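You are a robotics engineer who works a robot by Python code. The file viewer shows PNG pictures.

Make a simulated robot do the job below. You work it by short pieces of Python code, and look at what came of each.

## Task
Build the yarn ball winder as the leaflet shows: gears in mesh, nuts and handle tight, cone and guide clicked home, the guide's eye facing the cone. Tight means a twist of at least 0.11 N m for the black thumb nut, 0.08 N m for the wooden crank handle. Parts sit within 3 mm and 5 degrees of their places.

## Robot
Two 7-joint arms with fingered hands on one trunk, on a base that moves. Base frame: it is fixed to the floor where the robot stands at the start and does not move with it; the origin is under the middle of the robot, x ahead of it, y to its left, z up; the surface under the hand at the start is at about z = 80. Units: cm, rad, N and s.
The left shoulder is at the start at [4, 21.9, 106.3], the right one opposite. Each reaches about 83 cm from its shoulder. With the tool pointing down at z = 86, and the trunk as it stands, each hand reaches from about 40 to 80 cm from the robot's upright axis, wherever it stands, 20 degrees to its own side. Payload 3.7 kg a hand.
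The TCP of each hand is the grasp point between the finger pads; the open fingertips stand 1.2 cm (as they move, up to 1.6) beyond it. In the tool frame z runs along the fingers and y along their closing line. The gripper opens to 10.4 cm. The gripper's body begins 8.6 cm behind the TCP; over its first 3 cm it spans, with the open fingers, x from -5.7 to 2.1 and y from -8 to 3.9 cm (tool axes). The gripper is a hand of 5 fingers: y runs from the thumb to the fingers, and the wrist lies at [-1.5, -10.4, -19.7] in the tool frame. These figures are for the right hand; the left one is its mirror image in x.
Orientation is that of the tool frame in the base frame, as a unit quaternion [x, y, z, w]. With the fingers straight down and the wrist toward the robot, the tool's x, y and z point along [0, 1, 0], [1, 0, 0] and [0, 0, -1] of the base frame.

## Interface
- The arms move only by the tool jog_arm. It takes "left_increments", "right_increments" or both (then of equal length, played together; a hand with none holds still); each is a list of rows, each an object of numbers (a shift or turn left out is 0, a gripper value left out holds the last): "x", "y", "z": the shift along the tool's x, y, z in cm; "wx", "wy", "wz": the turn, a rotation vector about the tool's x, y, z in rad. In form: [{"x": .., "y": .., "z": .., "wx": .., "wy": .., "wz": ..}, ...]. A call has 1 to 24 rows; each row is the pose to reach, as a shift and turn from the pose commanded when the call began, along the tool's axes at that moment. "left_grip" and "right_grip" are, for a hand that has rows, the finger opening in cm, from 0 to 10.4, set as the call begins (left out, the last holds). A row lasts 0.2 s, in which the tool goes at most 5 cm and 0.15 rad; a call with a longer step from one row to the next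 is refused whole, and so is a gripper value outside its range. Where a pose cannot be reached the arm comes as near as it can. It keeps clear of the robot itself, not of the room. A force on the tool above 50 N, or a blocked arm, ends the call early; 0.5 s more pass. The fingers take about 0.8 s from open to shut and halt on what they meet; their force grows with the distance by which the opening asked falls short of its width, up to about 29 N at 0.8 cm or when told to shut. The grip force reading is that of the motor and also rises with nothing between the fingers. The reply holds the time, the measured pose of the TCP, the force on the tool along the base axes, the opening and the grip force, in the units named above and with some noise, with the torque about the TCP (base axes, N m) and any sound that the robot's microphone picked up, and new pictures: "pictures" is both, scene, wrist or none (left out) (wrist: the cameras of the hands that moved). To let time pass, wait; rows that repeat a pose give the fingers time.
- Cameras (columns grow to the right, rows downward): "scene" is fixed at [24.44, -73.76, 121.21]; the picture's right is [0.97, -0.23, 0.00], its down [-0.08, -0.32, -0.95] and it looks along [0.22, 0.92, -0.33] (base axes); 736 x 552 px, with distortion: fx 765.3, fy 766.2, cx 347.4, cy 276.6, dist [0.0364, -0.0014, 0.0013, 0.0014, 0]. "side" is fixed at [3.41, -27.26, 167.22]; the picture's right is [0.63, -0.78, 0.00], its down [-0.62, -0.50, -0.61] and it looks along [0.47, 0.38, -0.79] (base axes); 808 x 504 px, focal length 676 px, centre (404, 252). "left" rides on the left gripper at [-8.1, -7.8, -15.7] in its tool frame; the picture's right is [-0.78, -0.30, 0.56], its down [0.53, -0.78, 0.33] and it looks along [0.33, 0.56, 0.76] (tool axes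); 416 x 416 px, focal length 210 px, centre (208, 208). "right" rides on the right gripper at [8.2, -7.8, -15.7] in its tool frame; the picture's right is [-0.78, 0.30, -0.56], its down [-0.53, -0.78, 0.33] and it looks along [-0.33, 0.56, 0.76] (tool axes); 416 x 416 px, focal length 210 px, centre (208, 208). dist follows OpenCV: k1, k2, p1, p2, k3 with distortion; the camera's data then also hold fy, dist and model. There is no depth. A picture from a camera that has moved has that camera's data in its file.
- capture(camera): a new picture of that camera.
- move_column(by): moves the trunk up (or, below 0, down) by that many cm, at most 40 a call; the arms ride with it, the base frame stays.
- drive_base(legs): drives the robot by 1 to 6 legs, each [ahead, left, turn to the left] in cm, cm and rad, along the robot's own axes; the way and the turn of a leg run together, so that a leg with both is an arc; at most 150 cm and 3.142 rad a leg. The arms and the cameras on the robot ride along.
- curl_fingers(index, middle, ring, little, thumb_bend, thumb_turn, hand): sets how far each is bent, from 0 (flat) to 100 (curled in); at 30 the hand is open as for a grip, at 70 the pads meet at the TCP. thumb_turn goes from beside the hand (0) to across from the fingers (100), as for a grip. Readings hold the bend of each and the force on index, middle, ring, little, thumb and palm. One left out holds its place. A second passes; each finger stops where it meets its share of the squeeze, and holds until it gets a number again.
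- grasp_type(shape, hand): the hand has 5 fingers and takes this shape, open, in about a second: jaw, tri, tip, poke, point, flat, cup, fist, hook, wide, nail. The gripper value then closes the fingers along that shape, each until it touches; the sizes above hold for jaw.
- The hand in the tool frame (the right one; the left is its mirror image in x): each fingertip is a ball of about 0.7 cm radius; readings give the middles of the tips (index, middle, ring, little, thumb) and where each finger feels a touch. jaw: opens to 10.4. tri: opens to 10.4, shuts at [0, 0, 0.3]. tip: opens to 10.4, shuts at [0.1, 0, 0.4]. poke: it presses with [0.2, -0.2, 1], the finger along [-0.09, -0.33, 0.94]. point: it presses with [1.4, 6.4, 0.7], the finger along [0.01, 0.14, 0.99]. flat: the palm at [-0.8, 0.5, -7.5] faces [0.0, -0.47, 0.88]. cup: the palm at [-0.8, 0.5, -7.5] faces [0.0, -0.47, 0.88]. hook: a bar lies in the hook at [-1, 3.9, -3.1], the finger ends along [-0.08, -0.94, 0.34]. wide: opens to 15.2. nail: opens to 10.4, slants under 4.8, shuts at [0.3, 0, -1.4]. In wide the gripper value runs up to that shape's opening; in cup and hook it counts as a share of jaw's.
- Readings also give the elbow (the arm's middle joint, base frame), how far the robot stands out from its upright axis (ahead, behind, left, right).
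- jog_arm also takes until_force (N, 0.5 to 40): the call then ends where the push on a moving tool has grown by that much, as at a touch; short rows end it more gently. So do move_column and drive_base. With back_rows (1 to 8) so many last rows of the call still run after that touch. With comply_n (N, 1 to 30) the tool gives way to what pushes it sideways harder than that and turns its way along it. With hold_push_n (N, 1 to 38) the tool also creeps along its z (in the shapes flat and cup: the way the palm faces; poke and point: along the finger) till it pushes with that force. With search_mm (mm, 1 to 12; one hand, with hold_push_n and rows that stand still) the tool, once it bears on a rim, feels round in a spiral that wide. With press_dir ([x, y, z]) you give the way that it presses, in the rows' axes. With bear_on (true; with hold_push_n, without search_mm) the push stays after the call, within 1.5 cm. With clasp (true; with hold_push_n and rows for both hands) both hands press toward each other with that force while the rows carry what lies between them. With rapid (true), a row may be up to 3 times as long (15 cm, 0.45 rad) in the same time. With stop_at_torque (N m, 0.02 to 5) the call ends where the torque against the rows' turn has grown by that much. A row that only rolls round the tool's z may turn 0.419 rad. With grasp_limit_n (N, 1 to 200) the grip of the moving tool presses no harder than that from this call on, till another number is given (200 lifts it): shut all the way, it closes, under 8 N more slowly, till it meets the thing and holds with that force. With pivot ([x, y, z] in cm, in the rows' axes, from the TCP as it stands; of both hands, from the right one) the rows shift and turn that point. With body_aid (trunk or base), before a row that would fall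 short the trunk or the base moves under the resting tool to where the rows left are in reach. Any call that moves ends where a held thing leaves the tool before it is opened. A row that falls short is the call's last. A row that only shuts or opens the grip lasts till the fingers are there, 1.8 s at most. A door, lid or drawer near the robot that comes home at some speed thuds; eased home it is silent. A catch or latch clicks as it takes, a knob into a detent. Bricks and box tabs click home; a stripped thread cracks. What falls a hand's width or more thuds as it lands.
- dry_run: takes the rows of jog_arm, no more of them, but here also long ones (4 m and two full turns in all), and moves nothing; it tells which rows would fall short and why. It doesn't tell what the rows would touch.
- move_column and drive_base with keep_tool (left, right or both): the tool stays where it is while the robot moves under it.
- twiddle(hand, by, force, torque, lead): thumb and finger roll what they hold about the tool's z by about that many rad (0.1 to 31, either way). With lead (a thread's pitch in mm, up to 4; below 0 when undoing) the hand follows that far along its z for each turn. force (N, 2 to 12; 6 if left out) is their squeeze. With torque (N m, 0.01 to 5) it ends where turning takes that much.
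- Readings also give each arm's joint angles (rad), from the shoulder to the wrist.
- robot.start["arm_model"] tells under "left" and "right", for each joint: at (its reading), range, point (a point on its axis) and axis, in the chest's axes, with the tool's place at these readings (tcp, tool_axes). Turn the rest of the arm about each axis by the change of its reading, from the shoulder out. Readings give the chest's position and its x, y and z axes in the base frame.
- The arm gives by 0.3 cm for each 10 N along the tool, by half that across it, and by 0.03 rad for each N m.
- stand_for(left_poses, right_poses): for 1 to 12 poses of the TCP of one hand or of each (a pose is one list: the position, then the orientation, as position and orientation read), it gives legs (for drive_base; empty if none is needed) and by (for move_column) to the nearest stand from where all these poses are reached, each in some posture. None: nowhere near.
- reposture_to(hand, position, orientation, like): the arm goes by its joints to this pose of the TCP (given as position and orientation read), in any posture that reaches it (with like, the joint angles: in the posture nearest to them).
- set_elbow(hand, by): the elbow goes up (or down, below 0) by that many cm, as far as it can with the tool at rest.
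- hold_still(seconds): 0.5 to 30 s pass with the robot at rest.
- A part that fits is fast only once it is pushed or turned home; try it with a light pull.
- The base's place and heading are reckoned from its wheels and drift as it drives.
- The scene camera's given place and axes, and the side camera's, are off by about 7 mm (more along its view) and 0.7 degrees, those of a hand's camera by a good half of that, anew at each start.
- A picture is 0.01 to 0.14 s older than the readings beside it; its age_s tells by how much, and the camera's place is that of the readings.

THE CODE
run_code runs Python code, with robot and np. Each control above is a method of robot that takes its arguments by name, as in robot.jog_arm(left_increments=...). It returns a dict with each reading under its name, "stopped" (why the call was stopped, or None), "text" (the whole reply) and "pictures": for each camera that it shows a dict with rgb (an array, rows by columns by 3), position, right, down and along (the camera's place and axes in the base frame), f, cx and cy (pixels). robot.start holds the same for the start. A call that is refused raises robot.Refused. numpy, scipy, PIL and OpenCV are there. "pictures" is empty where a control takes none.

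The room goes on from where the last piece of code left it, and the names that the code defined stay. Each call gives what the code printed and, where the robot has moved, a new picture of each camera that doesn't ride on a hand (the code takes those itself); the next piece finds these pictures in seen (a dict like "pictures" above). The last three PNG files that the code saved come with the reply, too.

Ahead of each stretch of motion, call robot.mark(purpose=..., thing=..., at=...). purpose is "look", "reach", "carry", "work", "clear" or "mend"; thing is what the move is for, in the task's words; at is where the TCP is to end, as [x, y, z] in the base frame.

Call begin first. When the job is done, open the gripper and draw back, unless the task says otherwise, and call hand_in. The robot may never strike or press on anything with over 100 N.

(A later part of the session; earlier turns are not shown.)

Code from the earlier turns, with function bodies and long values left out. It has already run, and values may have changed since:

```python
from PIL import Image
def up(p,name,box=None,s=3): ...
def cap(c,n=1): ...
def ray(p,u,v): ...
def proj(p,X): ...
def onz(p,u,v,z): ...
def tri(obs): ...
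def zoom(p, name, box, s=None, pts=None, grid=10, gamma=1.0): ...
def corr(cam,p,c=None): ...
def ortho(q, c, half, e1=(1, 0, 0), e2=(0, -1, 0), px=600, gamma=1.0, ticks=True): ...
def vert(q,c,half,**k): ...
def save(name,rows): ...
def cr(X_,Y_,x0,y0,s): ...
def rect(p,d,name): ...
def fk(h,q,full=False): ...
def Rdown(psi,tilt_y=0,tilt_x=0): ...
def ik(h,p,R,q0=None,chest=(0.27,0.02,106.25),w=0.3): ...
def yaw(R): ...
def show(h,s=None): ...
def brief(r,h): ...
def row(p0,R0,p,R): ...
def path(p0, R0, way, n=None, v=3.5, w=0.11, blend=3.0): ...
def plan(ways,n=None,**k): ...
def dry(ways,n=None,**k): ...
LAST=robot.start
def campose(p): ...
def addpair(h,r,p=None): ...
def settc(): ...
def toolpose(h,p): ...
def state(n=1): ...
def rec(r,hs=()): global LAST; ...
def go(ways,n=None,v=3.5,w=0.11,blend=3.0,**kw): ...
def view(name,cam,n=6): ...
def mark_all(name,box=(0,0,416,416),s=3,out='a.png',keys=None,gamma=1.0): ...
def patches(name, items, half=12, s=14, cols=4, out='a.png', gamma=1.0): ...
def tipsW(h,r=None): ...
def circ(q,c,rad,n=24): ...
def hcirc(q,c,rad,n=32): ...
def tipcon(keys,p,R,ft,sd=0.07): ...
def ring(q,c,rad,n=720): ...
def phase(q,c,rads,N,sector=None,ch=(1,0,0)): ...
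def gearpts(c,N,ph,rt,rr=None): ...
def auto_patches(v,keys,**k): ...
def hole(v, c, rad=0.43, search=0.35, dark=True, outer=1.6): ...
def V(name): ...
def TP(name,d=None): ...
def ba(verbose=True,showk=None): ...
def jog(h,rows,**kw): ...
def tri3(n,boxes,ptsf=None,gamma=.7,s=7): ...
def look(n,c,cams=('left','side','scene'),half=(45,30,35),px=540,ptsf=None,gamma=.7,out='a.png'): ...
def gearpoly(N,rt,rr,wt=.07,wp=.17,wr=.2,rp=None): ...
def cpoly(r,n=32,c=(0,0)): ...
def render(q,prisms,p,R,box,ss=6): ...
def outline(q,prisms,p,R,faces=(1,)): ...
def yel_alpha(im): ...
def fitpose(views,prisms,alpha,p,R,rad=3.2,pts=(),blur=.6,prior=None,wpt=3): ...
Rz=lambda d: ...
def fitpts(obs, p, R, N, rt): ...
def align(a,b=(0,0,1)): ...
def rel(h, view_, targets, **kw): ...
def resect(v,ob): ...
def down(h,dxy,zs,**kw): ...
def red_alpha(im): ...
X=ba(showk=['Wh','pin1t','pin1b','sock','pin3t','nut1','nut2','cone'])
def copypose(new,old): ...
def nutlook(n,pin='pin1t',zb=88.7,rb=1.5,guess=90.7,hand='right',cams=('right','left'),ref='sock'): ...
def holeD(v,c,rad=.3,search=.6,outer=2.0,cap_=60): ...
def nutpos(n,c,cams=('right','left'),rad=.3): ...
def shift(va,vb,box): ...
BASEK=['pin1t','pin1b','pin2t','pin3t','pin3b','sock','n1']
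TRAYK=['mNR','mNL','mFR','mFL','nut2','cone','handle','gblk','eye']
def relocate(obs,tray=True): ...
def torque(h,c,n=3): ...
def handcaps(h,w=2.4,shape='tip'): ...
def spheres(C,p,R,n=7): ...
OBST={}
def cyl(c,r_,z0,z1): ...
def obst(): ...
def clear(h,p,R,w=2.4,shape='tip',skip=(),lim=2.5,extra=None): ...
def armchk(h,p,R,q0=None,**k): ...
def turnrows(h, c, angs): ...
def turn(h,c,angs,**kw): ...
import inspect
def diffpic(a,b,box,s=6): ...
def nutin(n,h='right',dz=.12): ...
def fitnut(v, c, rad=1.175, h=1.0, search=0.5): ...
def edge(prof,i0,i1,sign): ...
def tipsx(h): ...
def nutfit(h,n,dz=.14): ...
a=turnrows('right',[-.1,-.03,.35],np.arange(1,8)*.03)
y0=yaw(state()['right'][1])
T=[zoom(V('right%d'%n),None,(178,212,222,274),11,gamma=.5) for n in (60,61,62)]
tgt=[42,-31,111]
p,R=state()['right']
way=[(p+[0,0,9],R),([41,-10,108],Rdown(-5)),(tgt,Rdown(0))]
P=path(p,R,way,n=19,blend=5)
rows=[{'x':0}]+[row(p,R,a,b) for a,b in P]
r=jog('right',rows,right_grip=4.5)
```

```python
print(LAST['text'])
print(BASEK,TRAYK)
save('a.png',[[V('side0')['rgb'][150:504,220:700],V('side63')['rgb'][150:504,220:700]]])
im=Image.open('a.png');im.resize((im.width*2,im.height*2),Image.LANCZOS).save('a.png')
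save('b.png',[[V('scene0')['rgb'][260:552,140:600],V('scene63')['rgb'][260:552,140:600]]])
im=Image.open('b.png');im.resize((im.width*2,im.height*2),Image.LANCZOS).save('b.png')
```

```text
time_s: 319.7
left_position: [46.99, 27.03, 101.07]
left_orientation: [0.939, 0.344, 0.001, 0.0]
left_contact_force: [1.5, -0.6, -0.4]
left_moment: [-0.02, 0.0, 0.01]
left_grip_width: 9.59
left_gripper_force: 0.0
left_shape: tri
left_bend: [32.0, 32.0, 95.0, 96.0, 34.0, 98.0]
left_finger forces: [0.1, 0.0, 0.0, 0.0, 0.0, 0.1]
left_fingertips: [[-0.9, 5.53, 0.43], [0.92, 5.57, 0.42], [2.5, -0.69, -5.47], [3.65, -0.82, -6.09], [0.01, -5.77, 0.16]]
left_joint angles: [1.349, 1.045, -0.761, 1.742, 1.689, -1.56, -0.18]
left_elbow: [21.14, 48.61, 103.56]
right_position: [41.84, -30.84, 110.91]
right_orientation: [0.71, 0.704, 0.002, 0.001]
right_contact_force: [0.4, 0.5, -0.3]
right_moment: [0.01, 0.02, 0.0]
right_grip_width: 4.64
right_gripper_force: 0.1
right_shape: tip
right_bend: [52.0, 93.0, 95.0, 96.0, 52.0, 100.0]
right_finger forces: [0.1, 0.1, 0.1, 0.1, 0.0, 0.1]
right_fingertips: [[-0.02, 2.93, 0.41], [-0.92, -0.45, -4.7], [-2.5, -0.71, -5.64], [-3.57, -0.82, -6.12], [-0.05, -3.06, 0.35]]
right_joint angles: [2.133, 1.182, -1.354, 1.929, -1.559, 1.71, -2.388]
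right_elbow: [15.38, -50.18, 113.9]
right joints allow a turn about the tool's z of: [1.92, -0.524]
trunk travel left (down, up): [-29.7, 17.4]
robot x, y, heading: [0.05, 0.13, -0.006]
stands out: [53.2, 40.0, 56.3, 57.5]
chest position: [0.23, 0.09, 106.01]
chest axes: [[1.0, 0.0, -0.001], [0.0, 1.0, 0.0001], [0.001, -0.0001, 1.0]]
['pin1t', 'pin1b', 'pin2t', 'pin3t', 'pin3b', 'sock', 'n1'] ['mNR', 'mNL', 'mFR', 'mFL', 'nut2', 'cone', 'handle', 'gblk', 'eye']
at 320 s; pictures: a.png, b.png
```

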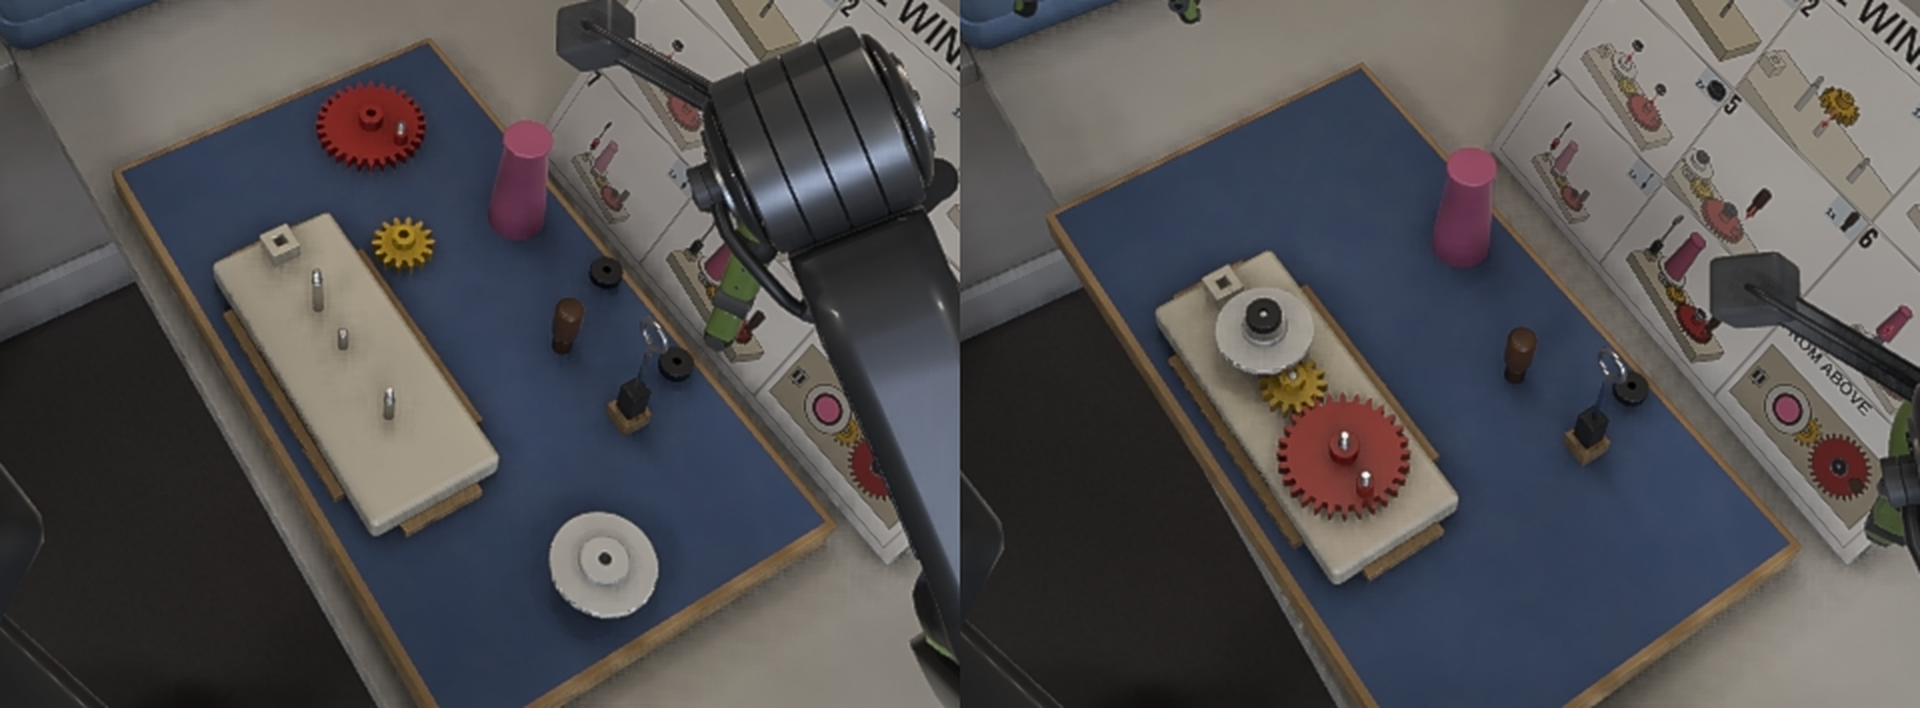

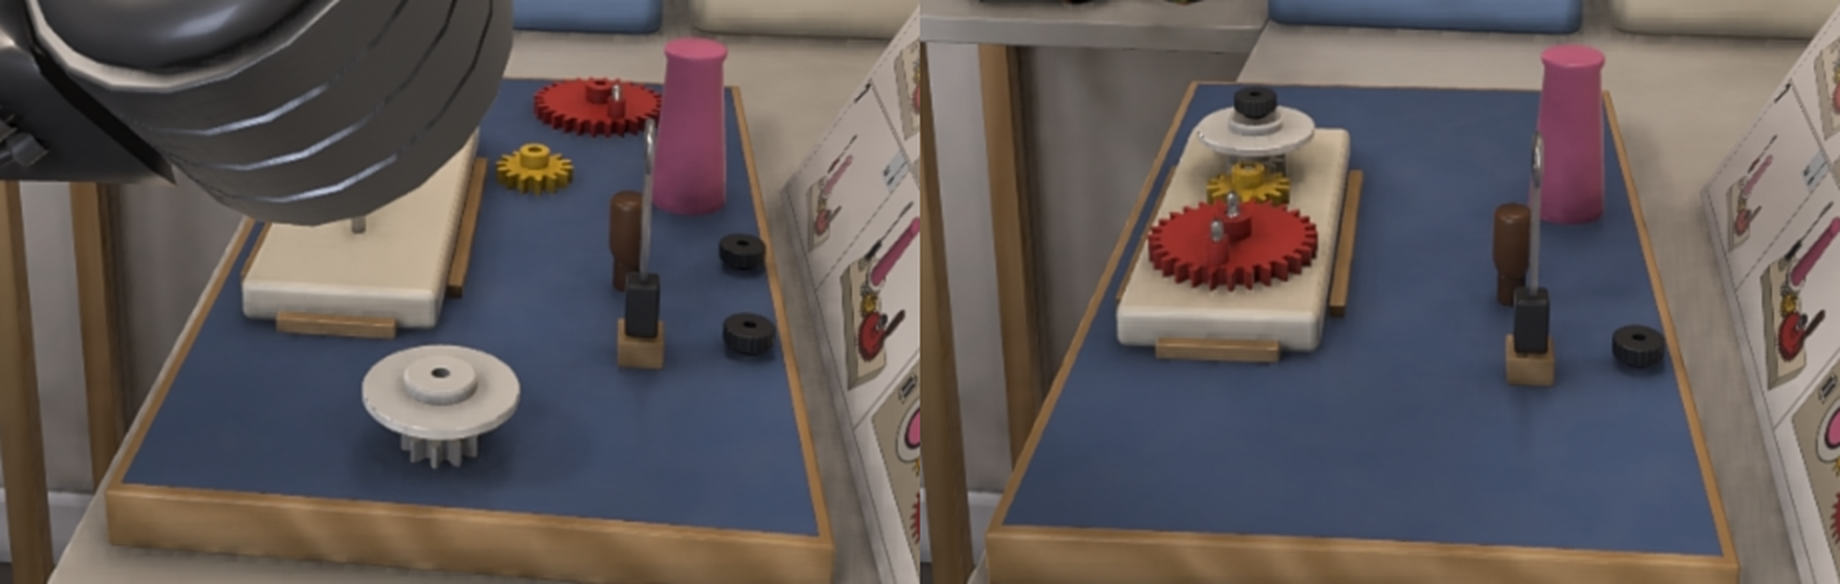

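```python
o0=dict(FL=(277,236),FR=(435,169.5),NR=(636.5,412));o1=dict(FL=(263,258),FR=(421,182),NR=(640,423))
A=np.array([onz(V('side0'),*o0[k],82.75) for k in o0]);B=np.array([onz(V('side63'),*o1[k],82.75) for k in o0])
print(A.round(2),'\n',B.round(2),'\n',(B-A).round(2))
def rigid(A,B):
    a,b=A[:,:2]-A[:,:2].mean(0),B[:,:2]-B[:,:2].mean(0);th=np.arctan2((a[:,0]*b[:,1]-a[:,1]*b[:,0]).sum(),(a*b).sum());R=Rz(np.degrees(th));t=B.mean(0)-R@A.mean(0);return R,t,np.degrees(th)
R_,t_,th=rigid(A,B);print(th)
for n,c in dict(tray=(A[0]+A[2])/2,base=[40.3,3.5,84],cone=[59.8,3,85],guide=[50.4,-13,85]).items(): print(n,(R_@np.array(c)+t_-c).round(2),np.linalg.norm(R_@np.array(c)+t_-c).round(2))
print(np.round(X['mFL'],2),np.round(X['mFR'],2))
```

```text
[[ 43.51  30.68  82.75]
 [ 71.09  19.87  82.75]
 [ 52.2  -28.01  82.75]] 
 [[ 39.02  29.25  82.75]
 [ 67.24  19.95  82.75]
 [ 51.08 -29.09  82.75]] 
 [[-4.48 -1.43  0.  ]
 [-3.85  0.08  0.  ]
 [-1.12 -1.07  0.  ]]
3.2556474573607965
tray [-2.79 -1.24  0.  ] 3.05
base [-2.9  -1.67  0.  ] 3.34
cone [-2.9  -0.56  0.  ] 2.95
guide [-1.98 -1.07  0.  ] 2.25
[43.08 29.71 82.71] [69.91 19.47 82.72]
at 320 s; pictures: none, as the robot has not moved
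```

```python
X0=dict((k,np.array(v)) for k,v in X.items())
A=np.array([X['mFL'],X['mFR'],X['mNR']]);A2=np.array([onz(V('side0'),*o0[k],82.75) for k in o0])
B2=B+ (np.array([[43.42,30.35,82.72],[70.3,20.1,82.72],[52.2,-27.4,82.72]])-A2)*0
# coarse first guess from the sock / nut / cone pixels in the left picture
q=V('left63')
g=dict(sock=onz(q,327.5,173.2,86.34),n1=onz(q,347,121.7,90),cone=onz(q,231.3,106.3,92.23),nut2=onz(q,283,63.3,84.03))
print({k:v.round(2) for k,v in g.items()})
R_,t_,th=rigid(np.array([X[k] for k in g]),np.array(list(g.values())));print(th)
for k in BASEK+TRAYK: X[k]=R_@X[k]+[t_[0],t_[1],0]
ks=['sock','n1','pin3t','nut2','cone','handle','gblk','mFR','mNR','mFL']
for v,o in (('left63','a.png'),('side63','b.png'),('scene63','c.png')):
    patches('a',auto_patches(v,ks),half=14,s=12,cols=5,out=o)
```

```text
{'sock': array([41.26, 12.78, 86.34]), 'n1': array([39.44,  7.4 , 90.  ]), 'cone': array([56.84,  2.79, 92.23]), 'nut2': array([ 53.6 , -14.09,  84.03])}
2.464336090639954
at 320 s; pictures: a.png, b.png, c.png
```

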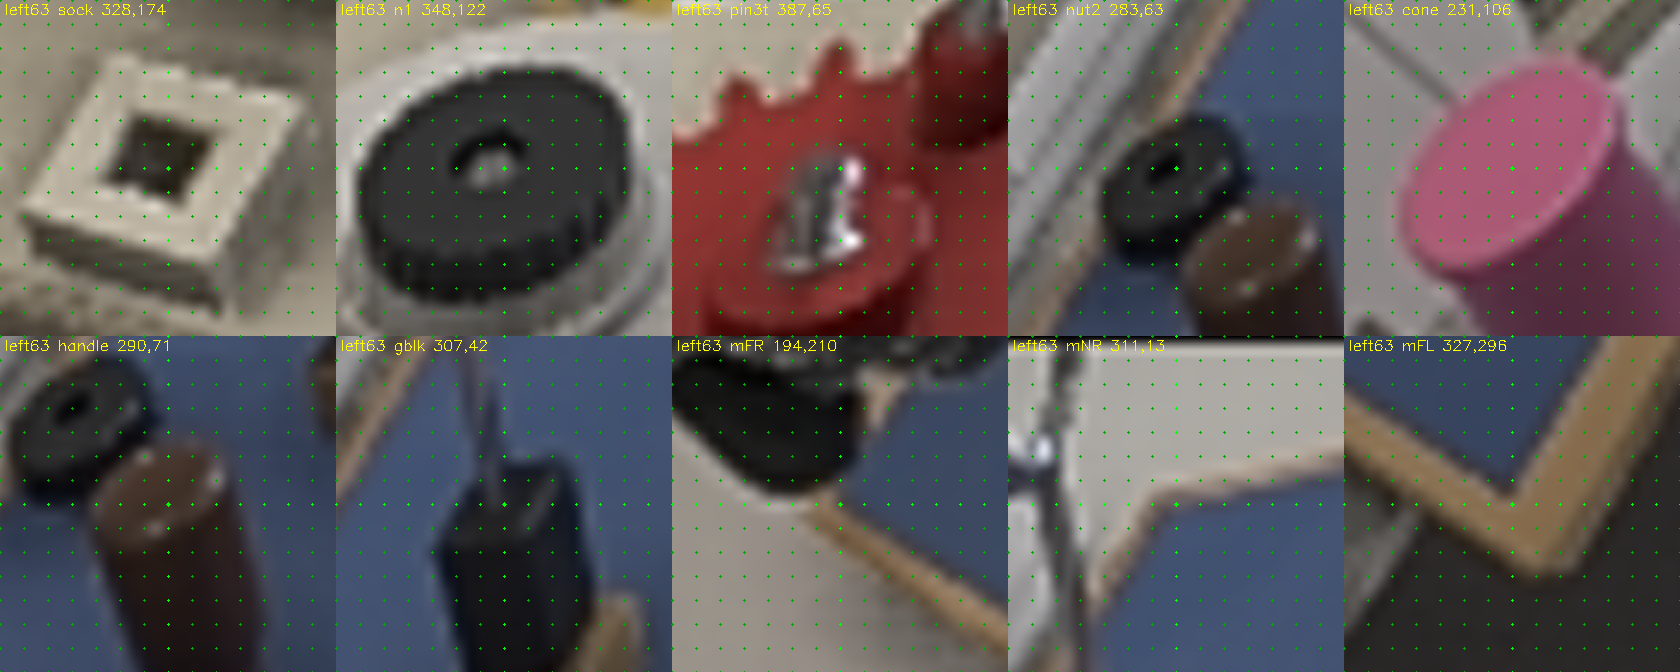

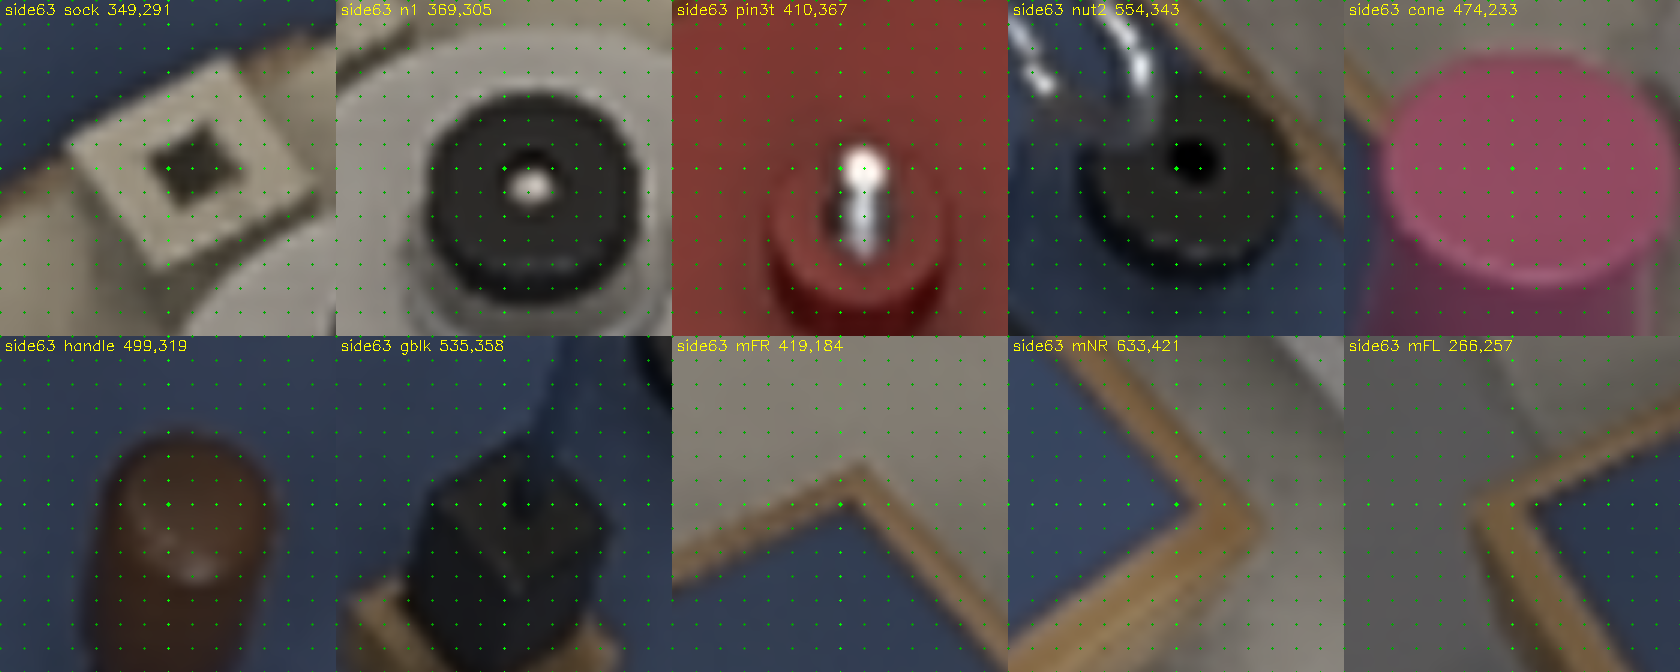

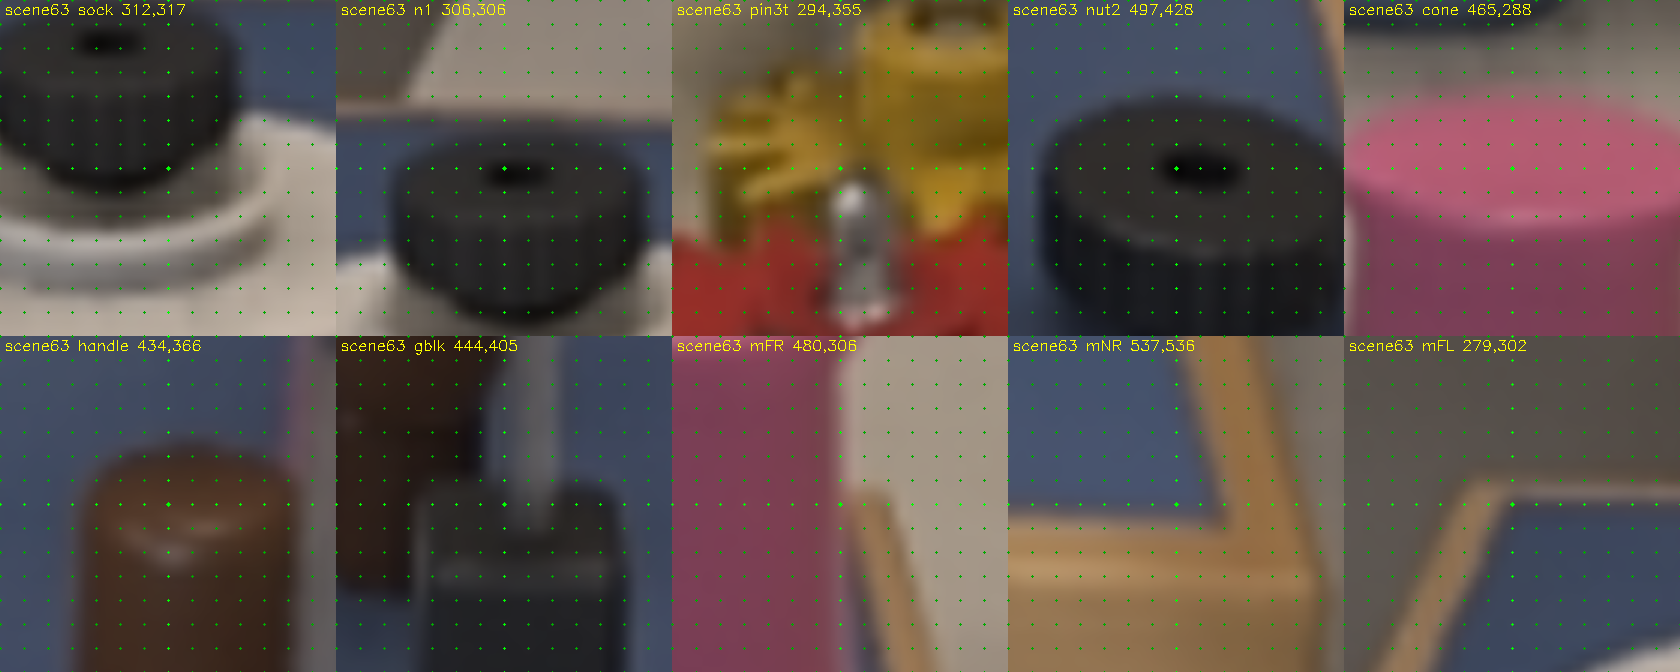

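```python
relocate({'left63':dict(sock=(327.3,173.2),n1=(346.7,121.2),nut2=(282.1,62.8),cone=(230.8,105.6),handle=(289.3,70.3),gblk=(306.5,42.3),mNR=(309.5,13.2),mFL=(326.7,295.9)),
 'side63':dict(sock=(351.5,291),n1=(371.2,305.8),pin3t=(411.9,367.3),nut2=(555.4,342.5),cone=(475.5,232.9),handle=(501,318.7),gblk=(536.3,358.5),mFR=(419.8,183.4),mNR=(635,421.3),mFL=(267.1,257.5)),
 'scene63':dict(n1=(307.1,306.4),nut2=(499.2,428.3),cone=(466.1,287.3),handle=(436,365),gblk=(445.5,407.2),mNR=(541.3,538.3),mFL=(278.4,301.7))})
for k in BASEK+TRAYK: print(k,X[k].round(2),(X[k]-X0[k]).round(2))
d=X['sock']-X['pin3t'];eb=np.array([*d[:2]/np.linalg.norm(d[:2]),0]);ea=np.array([eb[1],-eb[0],0]);print('ea angle',np.degrees(np.arctan2(ea[1],ea[0])))
print('stud',tri([(V('side63'),422.7,386.3),(V('scene63'),289,371),(V('left63'),400.5,47.5)]))
save('a.png',[[zoom(V('side63'),None,(395,355,440,405),12),zoom(V('scene63'),None,(270,345,315,395),12),zoom(V('left63'),None,(371,35,416,85),12)]])
```

```text
base [ 0.11 -0.25 -0.01] tray [ 0.08 -0.23  0.22] res [ 0.1 -0.1 -0.  -0.   0.   0.3 -0.3  0.   0.1  0.3 -0.3 -0.4  0.4  0.2  0.1 -0.3 -0.2  0.3  0.1 -0.2 -0.2 -0.1  0.3  0.  -0.1  0.5 -0.4  0.7  0.2 -1.   0.2
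  1.  -0.2 -0.5  0.2  0.7  0.3  0.3 -0.2  0.1 -0.1  0.8 -0.2  1.3  0.5 -1.  -0.4 -1.7  1.   0.8]
left63 true-read [ 0.   -0.12 -0.05]
pin1t [39.49  7.19 89.69] [-2.6  -1.02  0.  ]
pin1b [39.5   7.18 85.08] [-2.6  -1.02  0.  ]
pin2t [38.37  3.72 86.84] [-2.45 -1.07  0.  ]
pin3t [36.32 -2.3  88.34] [-2.2  -1.17  0.  ]
pin3b [36.33 -2.32 85.03] [-2.2  -1.17  0.  ]
sock [41.27 12.64 86.34] [-2.83 -0.94  0.  ]
n1 [39.49  7.19 90.  ] [-2.6  -1.02  0.  ]
mNR [ 50.95 -28.41  82.72] [-0.95 -0.51  0.  ]
mNL [ 23.6  -19.48  82.72] [-1.4  -1.78  0.  ]
mFR [66.71 19.75 82.72] [-3.19  0.28  0.  ]
mFL [39.44 28.72 82.71] [-3.65 -0.98  0.  ]
nut2 [ 53.82 -14.34  84.03] [-1.61 -0.36  0.  ]
cone [57.03  2.52 92.23] [-2.4  -0.19  0.  ]
handle [49.98 -7.11 87.72] [-1.95 -0.53  0.  ]
gblk [ 48.48 -13.97  86.93] [-1.63 -0.61  0.  ]
eye [ 48.43 -14.1   93.73] [-1.63 -0.61  0.  ]
ea angle -18.31320185419401
stud (array([35.12, -4.99, 88.05]), [0.07, 0.04, 0.1])
at 320 s; pictures: a.png
```

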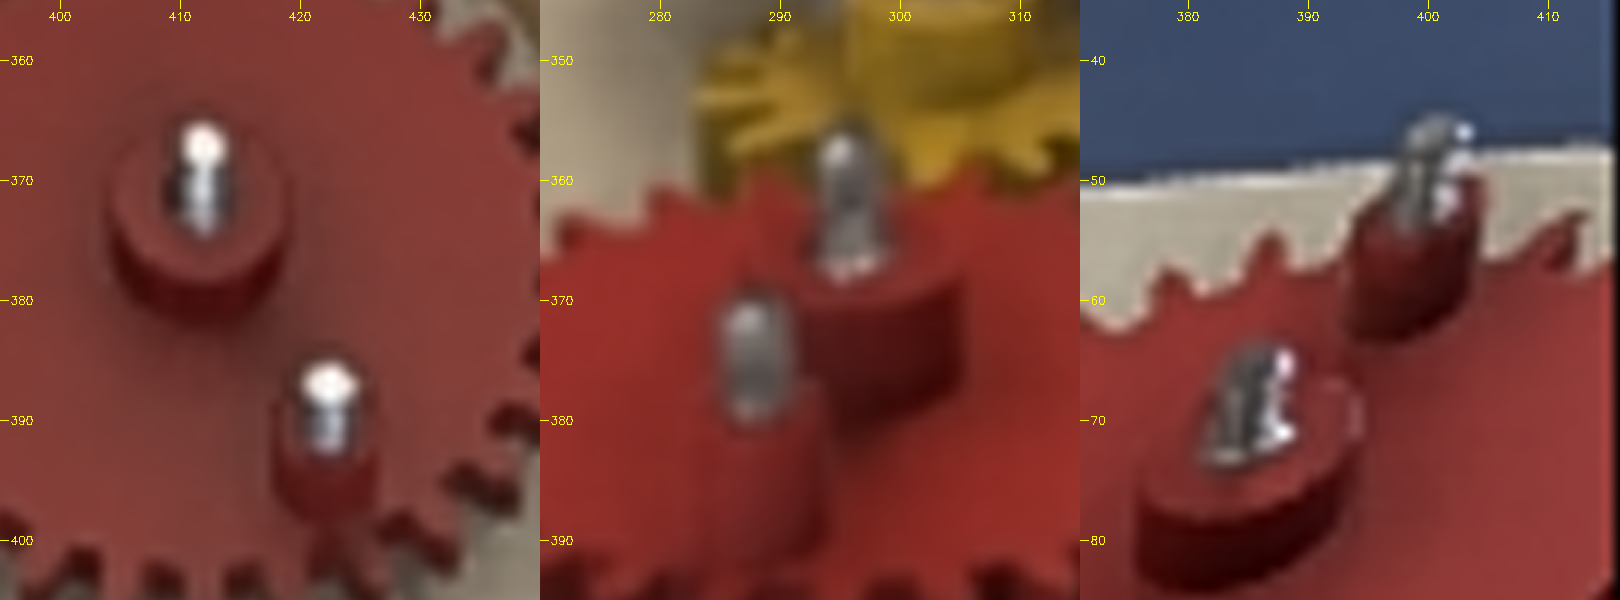

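```python
X['stud'],e=tri([(V('side63'),422.5,387),(V('scene63'),288,372),(V('left63'),400.7,46.5)]);print(X['stud'],e,np.linalg.norm((X['stud']-X['pin3t'])[:2]))
src=inspect.getsource(clear).replace("-ea[:2]*np.cos(.52)","-np.array([.934,-.358])*np.cos(.52)");exec(src)
OBST['stud']=cyl(X['stud'],.6,85,88.2)
for psi in (-45,-55,-65,-75,-85):
    print('nut2',psi,armchk('left',[*X['nut2'][:2],84.03],Rdown(psi),w=3.6,skip=('nut2',)))
for psi in (10,0,-10,-20,-35,-50,-65):
    print('pin3',psi,armchk('left',[*X['pin3t'][:2],88.6],Rdown(psi),w=3.0,skip=('pin3','redhub','nut2')))
for psi in (10,0,-10,-20,-35,-50,-65):
    print('stud',psi,armchk('left',[*X['stud'][:2],92],Rdown(psi),w=3.0,skip=('pin3','redhub','nut2')))
for psi in (10,0,-10,-20,-35,-50,-65):
    print('handle',psi,armchk('left',[*X['handle'][:2],87.2],Rdown(psi),w=3.4,skip=('handle','nut2')))
```

```text
[35.05 -5.08 88.05] [0.07, 0.06, 0.05] 3.0594597888232067
nut2 -45 ('err 0.00 mg 0.42 j1', array([ 35.,  21., 101.]), {'handle': 1.7, 'gblk': 1.1, 'wire': 1.4, 'ring1': 0.4, 'ring2': 2.3, 'ring3': 0.8, 'mat': 0.1})
nut2 -55 ('err 0.00 mg 0.43 j1', array([ 35.,  21., 101.]), {'handle': 1.4, 'gblk': 1.8, 'wire': 2.1, 'ring1': 1.1, 'ring3': 1.5, 'mat': 0.1})
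nut2 -65 ('err 0.00 mg 0.42 j1', array([ 35.,  21., 101.]), {'handle': 1.4, 'gblk': 2.4, 'ring1': 1.7, 'ring3': 2.2, 'mat': 0.1})
nut2 -75 ('err 0.00 mg 0.39 j1', array([ 35.,  20., 101.]), {'handle': 1.6, 'ring1': 2.4, 'mat': 0.1})
nut2 -85 ('err 0.00 mg 0.34 j1', array([ 35.,  18., 101.]), {'handle': 2.0, 'mat': 0.1})
pin3 10 ('err 0.00 mg 0.38 j3', array([ 33.,  24., 119.]), {'red': 1.2, 'stud': 1.0})
pin3 0 ('err 0.00 mg 0.33 j3', array([ 34.,  26., 117.]), {'red': 1.2, 'stud': 1.4})
pin3 -10 ('err 0.00 mg 0.29 j3', array([ 34.,  29., 115.]), {'red': 1.2, 'stud': 1.7})
pin3 -20 ('err 0.00 mg 0.27 j3', array([ 34.,  31., 113.]), {'red': 1.2, 'stud': 2.1})
pin3 -35 ('err 0.00 mg 0.26 j3', array([ 33.,  34., 109.]), {'red': 1.2, 'stud': 2.0})
pin3 -50 ('err 0.00 mg 0.30 j3', array([ 33.,  36., 105.]), {'red': 1.2, 'stud': 1.5})
pin3 -65 ('err 0.00 mg 0.36 j3', array([ 32.,  37., 103.]), {'red': 1.2, 'stud': 0.9})
stud 10 ('err 0.00 mg 0.44 j1', array([ 31.,  21., 122.]), {})
stud 0 ('err 0.00 mg 0.39 j3', array([ 32.,  23., 121.]), {})
stud -10 ('err 0.00 mg 0.35 j3', array([ 33.,  26., 119.]), {})
stud -20 ('err 0.00 mg 0.32 j3', array([ 33.,  28., 117.]), {})
stud -35 ('err 0.00 mg 0.31 j3', array([ 34.,  31., 113.]), {})
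stud -50 ('err 0.00 mg 0.33 j3', array([ 34.,  33., 110.]), {})
stud -65 ('err 0.00 mg 0.39 j3', array([ 33.,  34., 107.]), {})
handle 10 ('err 0.00 mg 0.44 j1', array([ 35.,  21., 111.]), {})
handle 0 ('err 0.00 mg 0.51 j1', array([ 36.,  23., 110.]), {})
handle -10 ('err 0.00 mg 0.57 j1', array([ 36.,  25., 108.]), {})
handle -20 ('err 0.00 mg 0.61 j1', array([ 35.,  27., 106.]), {})
handle -35 ('err 0.00 mg 0.67 j1', array([ 35.,  28., 104.]), {})
handle -50 ('err 0.00 mg 0.69 j1', array([ 35.,  29., 102.]), {'ring1': 2.5})
handle -65 ('err 0.00 mg 0.69 j1', array([ 35.,  29., 102.]), {'ring1': 1.8, 'ring3': 2.4})
at 320 s; pictures: none, as the robot has not moved
```

```python
t=np.array([*X['nut2'][:2],87.5]);Rn=Rdown(-72)
print([clear('left',[*t[:2],z],Rn,w=3.8,skip=('nut2','mat')) for z in (84,86,88,92,96)])
robot.mark(purpose='reach',thing='second black thumb nut',at=[*X['nut2'][:2].round(1),84.0])
rec(robot.grasp_type(shape='tip',hand='left'),['left'])
W={'left':[([54,-12,101],Rn),([*t[:2],96],Rn),(t,Rn)]}
dry(W,blend=4)
r=go(W,blend=4,left_grip=3.7,grasp_limit_n=8)
print(r['left_fingertips'])
for c in ['left','scene','side']: view(c+'64',c,8)
v='left64';p,R=TP(v);c,s=fitnut(v,X['nut2']);print(c,(R.T@(c-p)).round(2),s,p)
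look(64,c,cams=('left','side','scene'),half=(45,40,40),px=600,gamma=.6,ptsf=lambda q:np.vstack([hcirc(q,c,1.175,24),hcirc(q,c-[0,0,1],1.175,24)]))
```

```text
[{'handle': 1.5, 'ring1': 2.2, 'mat': 0.1}, {'handle': 2.4, 'ring1': 2.4, 'mat': 2.1}, {}, {}, {}]
t 320.6 stopped: None | p [46.99, 27.03, 101.07] F [-0.4, 0.1, -0.2] M [0.0, -0.01, -0.01] w 9.68 gf 0.2 ff [0.1, 0.1, 0.1, 0.0, 0.0, 0.0]
21 rows: every row is in reach
left fingertips at the last pose, as now bent (base frame): [[55.5, -20.1, 87.4], [54.5, -13.9, 92.2], [55.9, -13.1, 93.1], [57.0, -12.6, 93.7], [51.9, -8.8, 87.5]]
t 326.0 stopped: None | p [53.78, -14.71, 87.6] F [0.3, -0.7, 0.9] M [0.02, 0.01, 0.03] w 3.76 gf 0.1 ff [0.0, 0.0, 0.0, 0.0, 0.0, 0.0]
  > left joints allow a turn about the tool's z of: [0.524, -1.745]
[[-0.03, 2.57, 0.34], [0.88, -0.36, -4.78], [2.5, -0.69, -5.47], [3.57, -0.82, -6.11], [0.0, -2.58, 0.35]]
[ 53.97 -14.24  84.03] [ 0.19 -0.27  3.56] 32.43701 [ 53.87 -14.56  87.59]
at 326 s; pictures: scene, side, a.png
```

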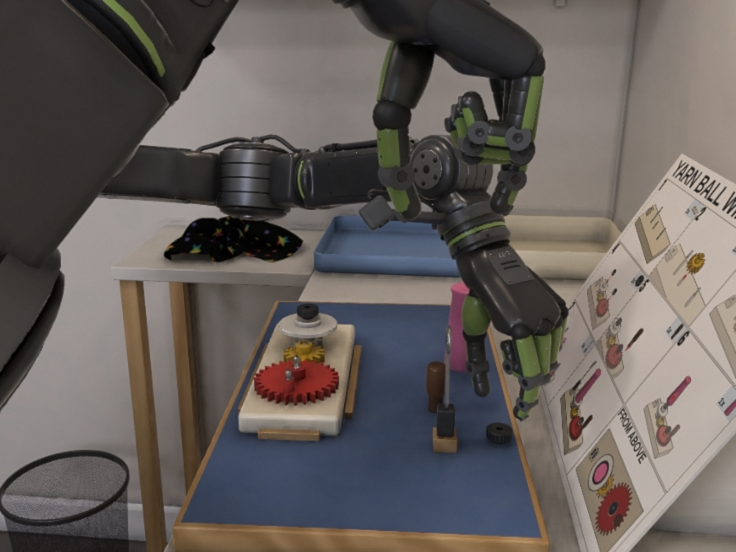

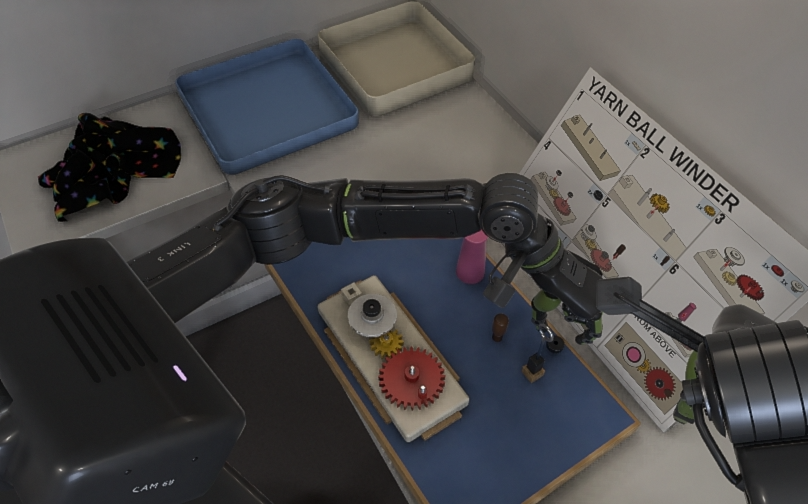

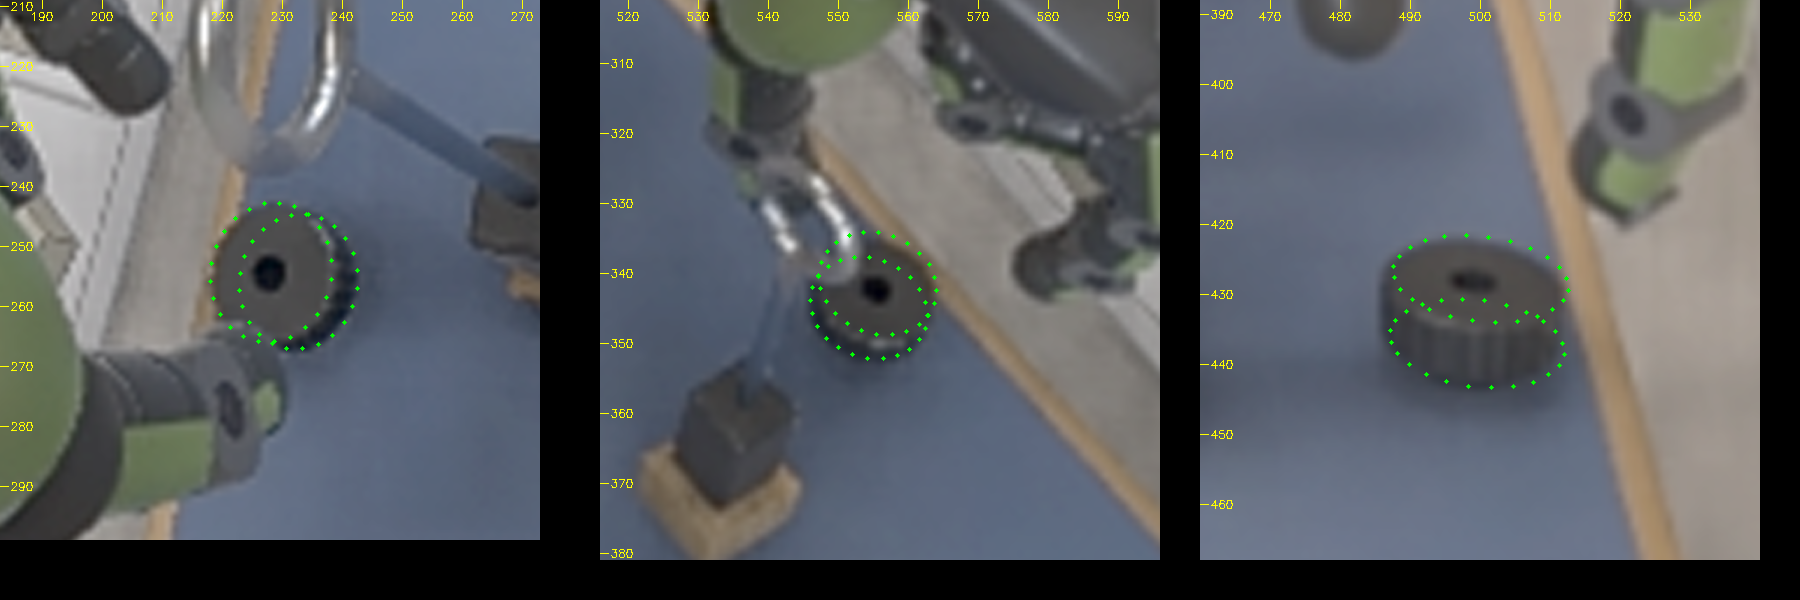

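```python
r=jog('left',[{'x':.12,'y':-.15,'z':1.0},{'x':.19,'y':-.25,'z':2.2},{'x':.19,'y':-.25,'z':3.05},{'x':.19,'y':-.25,'z':3.5}])
for c in ['left','scene']: view(c+'65',c,8)
v='left65';p,R=TP(v);c,s=fitnut(v,X['nut2']);print(c,(R.T@(c-p)).round(2),s,p)
q=V('scene65');ft=np.array(r['left_fingertips'])
look(65,c,cams=('left','scene'),half=(45,35),px=700,gamma=.6,ptsf=lambda q:np.vstack([hcirc(q,c,1.175,24),hcirc(q,c-[0,0,1],1.175,24),circ(q,p+R@ft[0],.7),circ(q,p+R@ft[4],.7)]))
```

```text
t 327.0 stopped: None | p [53.9, -14.31, 84.16] F [0.0, 0.0, 0.6] M [0.02, -0.03, -0.03] w 3.76 gf 0.0 ff [0.0, 0.0, 0.0, 0.1, 0.0, 0.0]
  > left joints allow a turn about the tool's z of: [0.524, -1.745]
[ 54.15 -14.26  84.03] [0.01 0.08 0.14] 35.673023 [ 54.11 -14.19  84.16]
at 327 s; pictures: scene, side, a.png
```

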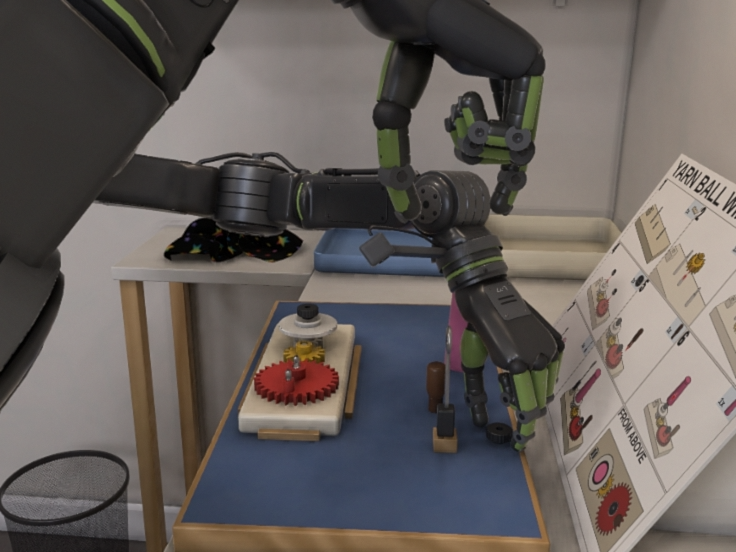

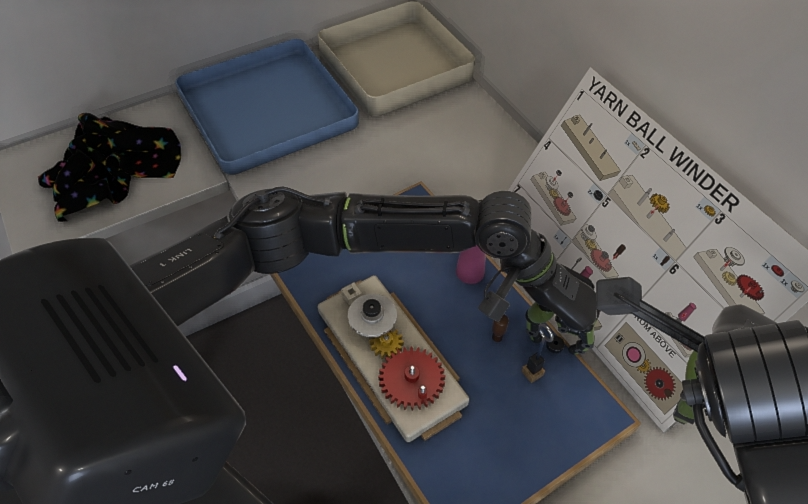

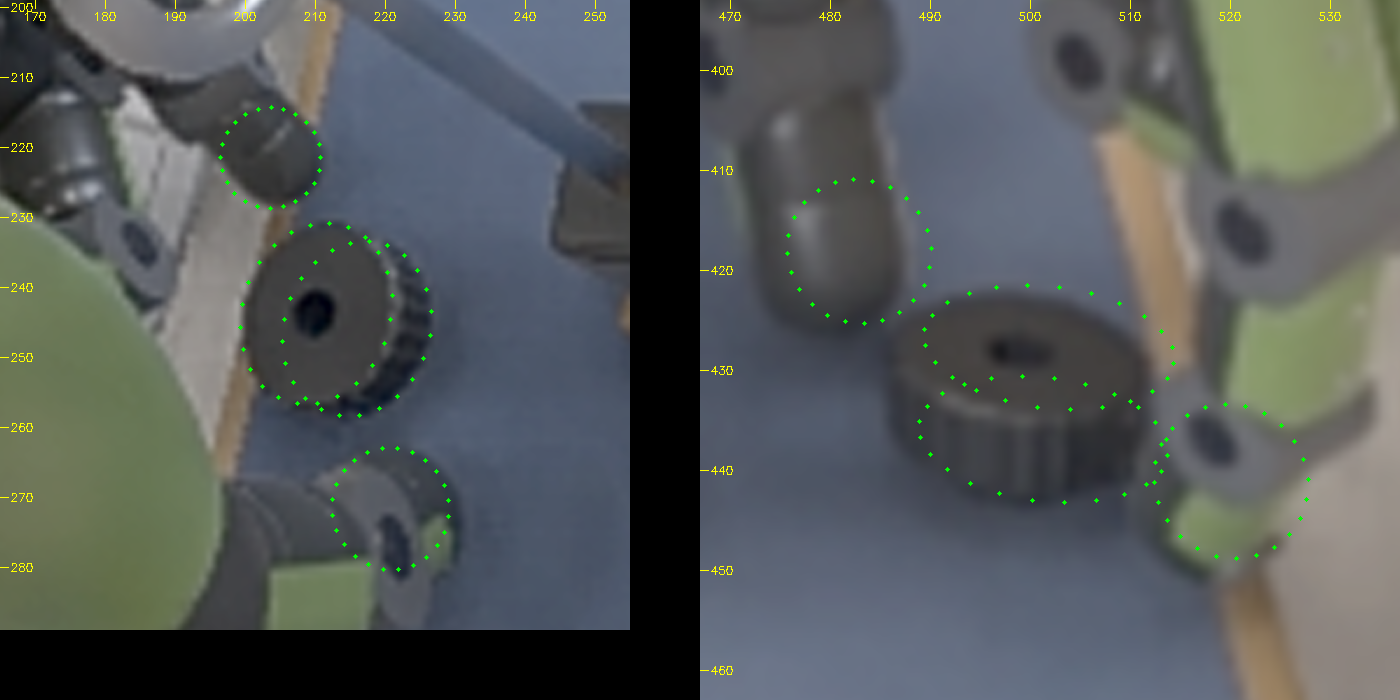

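```python
r=jog('left',[{'y':.06,'z':.13}]*4,left_grip=0,grasp_limit_n=8)
print(r['left_fingertips'])
for c in ['left','scene']: view(c+'66',c,8)
v='left66';p,R=TP(v);c,s=fitnut(v,X['nut2']+[.2,0,0]);print(c,(R.T@(c-p)).round(2),s,p)
ft=np.array(r['left_fingertips'])
look(66,c,cams=('left','scene'),half=(35,35),px=700,gamma=.6,ptsf=lambda q:np.vstack([hcirc(q,c,1.175,24),hcirc(q,c-[0,0,1],1.175,24),circ(q,p+R@ft[0],.7),circ(q,p+R@ft[4],.7)]))
```

```text
t 328.3 stopped: None | p [53.87, -14.37, 84.01] F [-0.2, 0.3, 2.1] M [-0.03, -0.03, 0.03] w 2.13 gf 8.2 ff [4.4, 0.0, 0.0, 0.1, 4.5, 0.1]
  > left_touch: [[-0.09, 1.45, 0.39], -, -, -, [0.02, -1.13, 0.43]]
  > left joints allow a turn about the tool's z of: [0.524, -1.745]
[[0.01, 1.92, 0.38], [0.93, -0.35, -4.89], [2.48, -0.64, -5.7], [3.67, -0.84, -6.31], [0.01, -1.65, 0.32]]
[ 54.07 -14.51  84.03] [0.01 0.27 0.04] 27.70559 [ 53.98 -14.26  84.07]
at 328 s; pictures: scene, side, a.png
```

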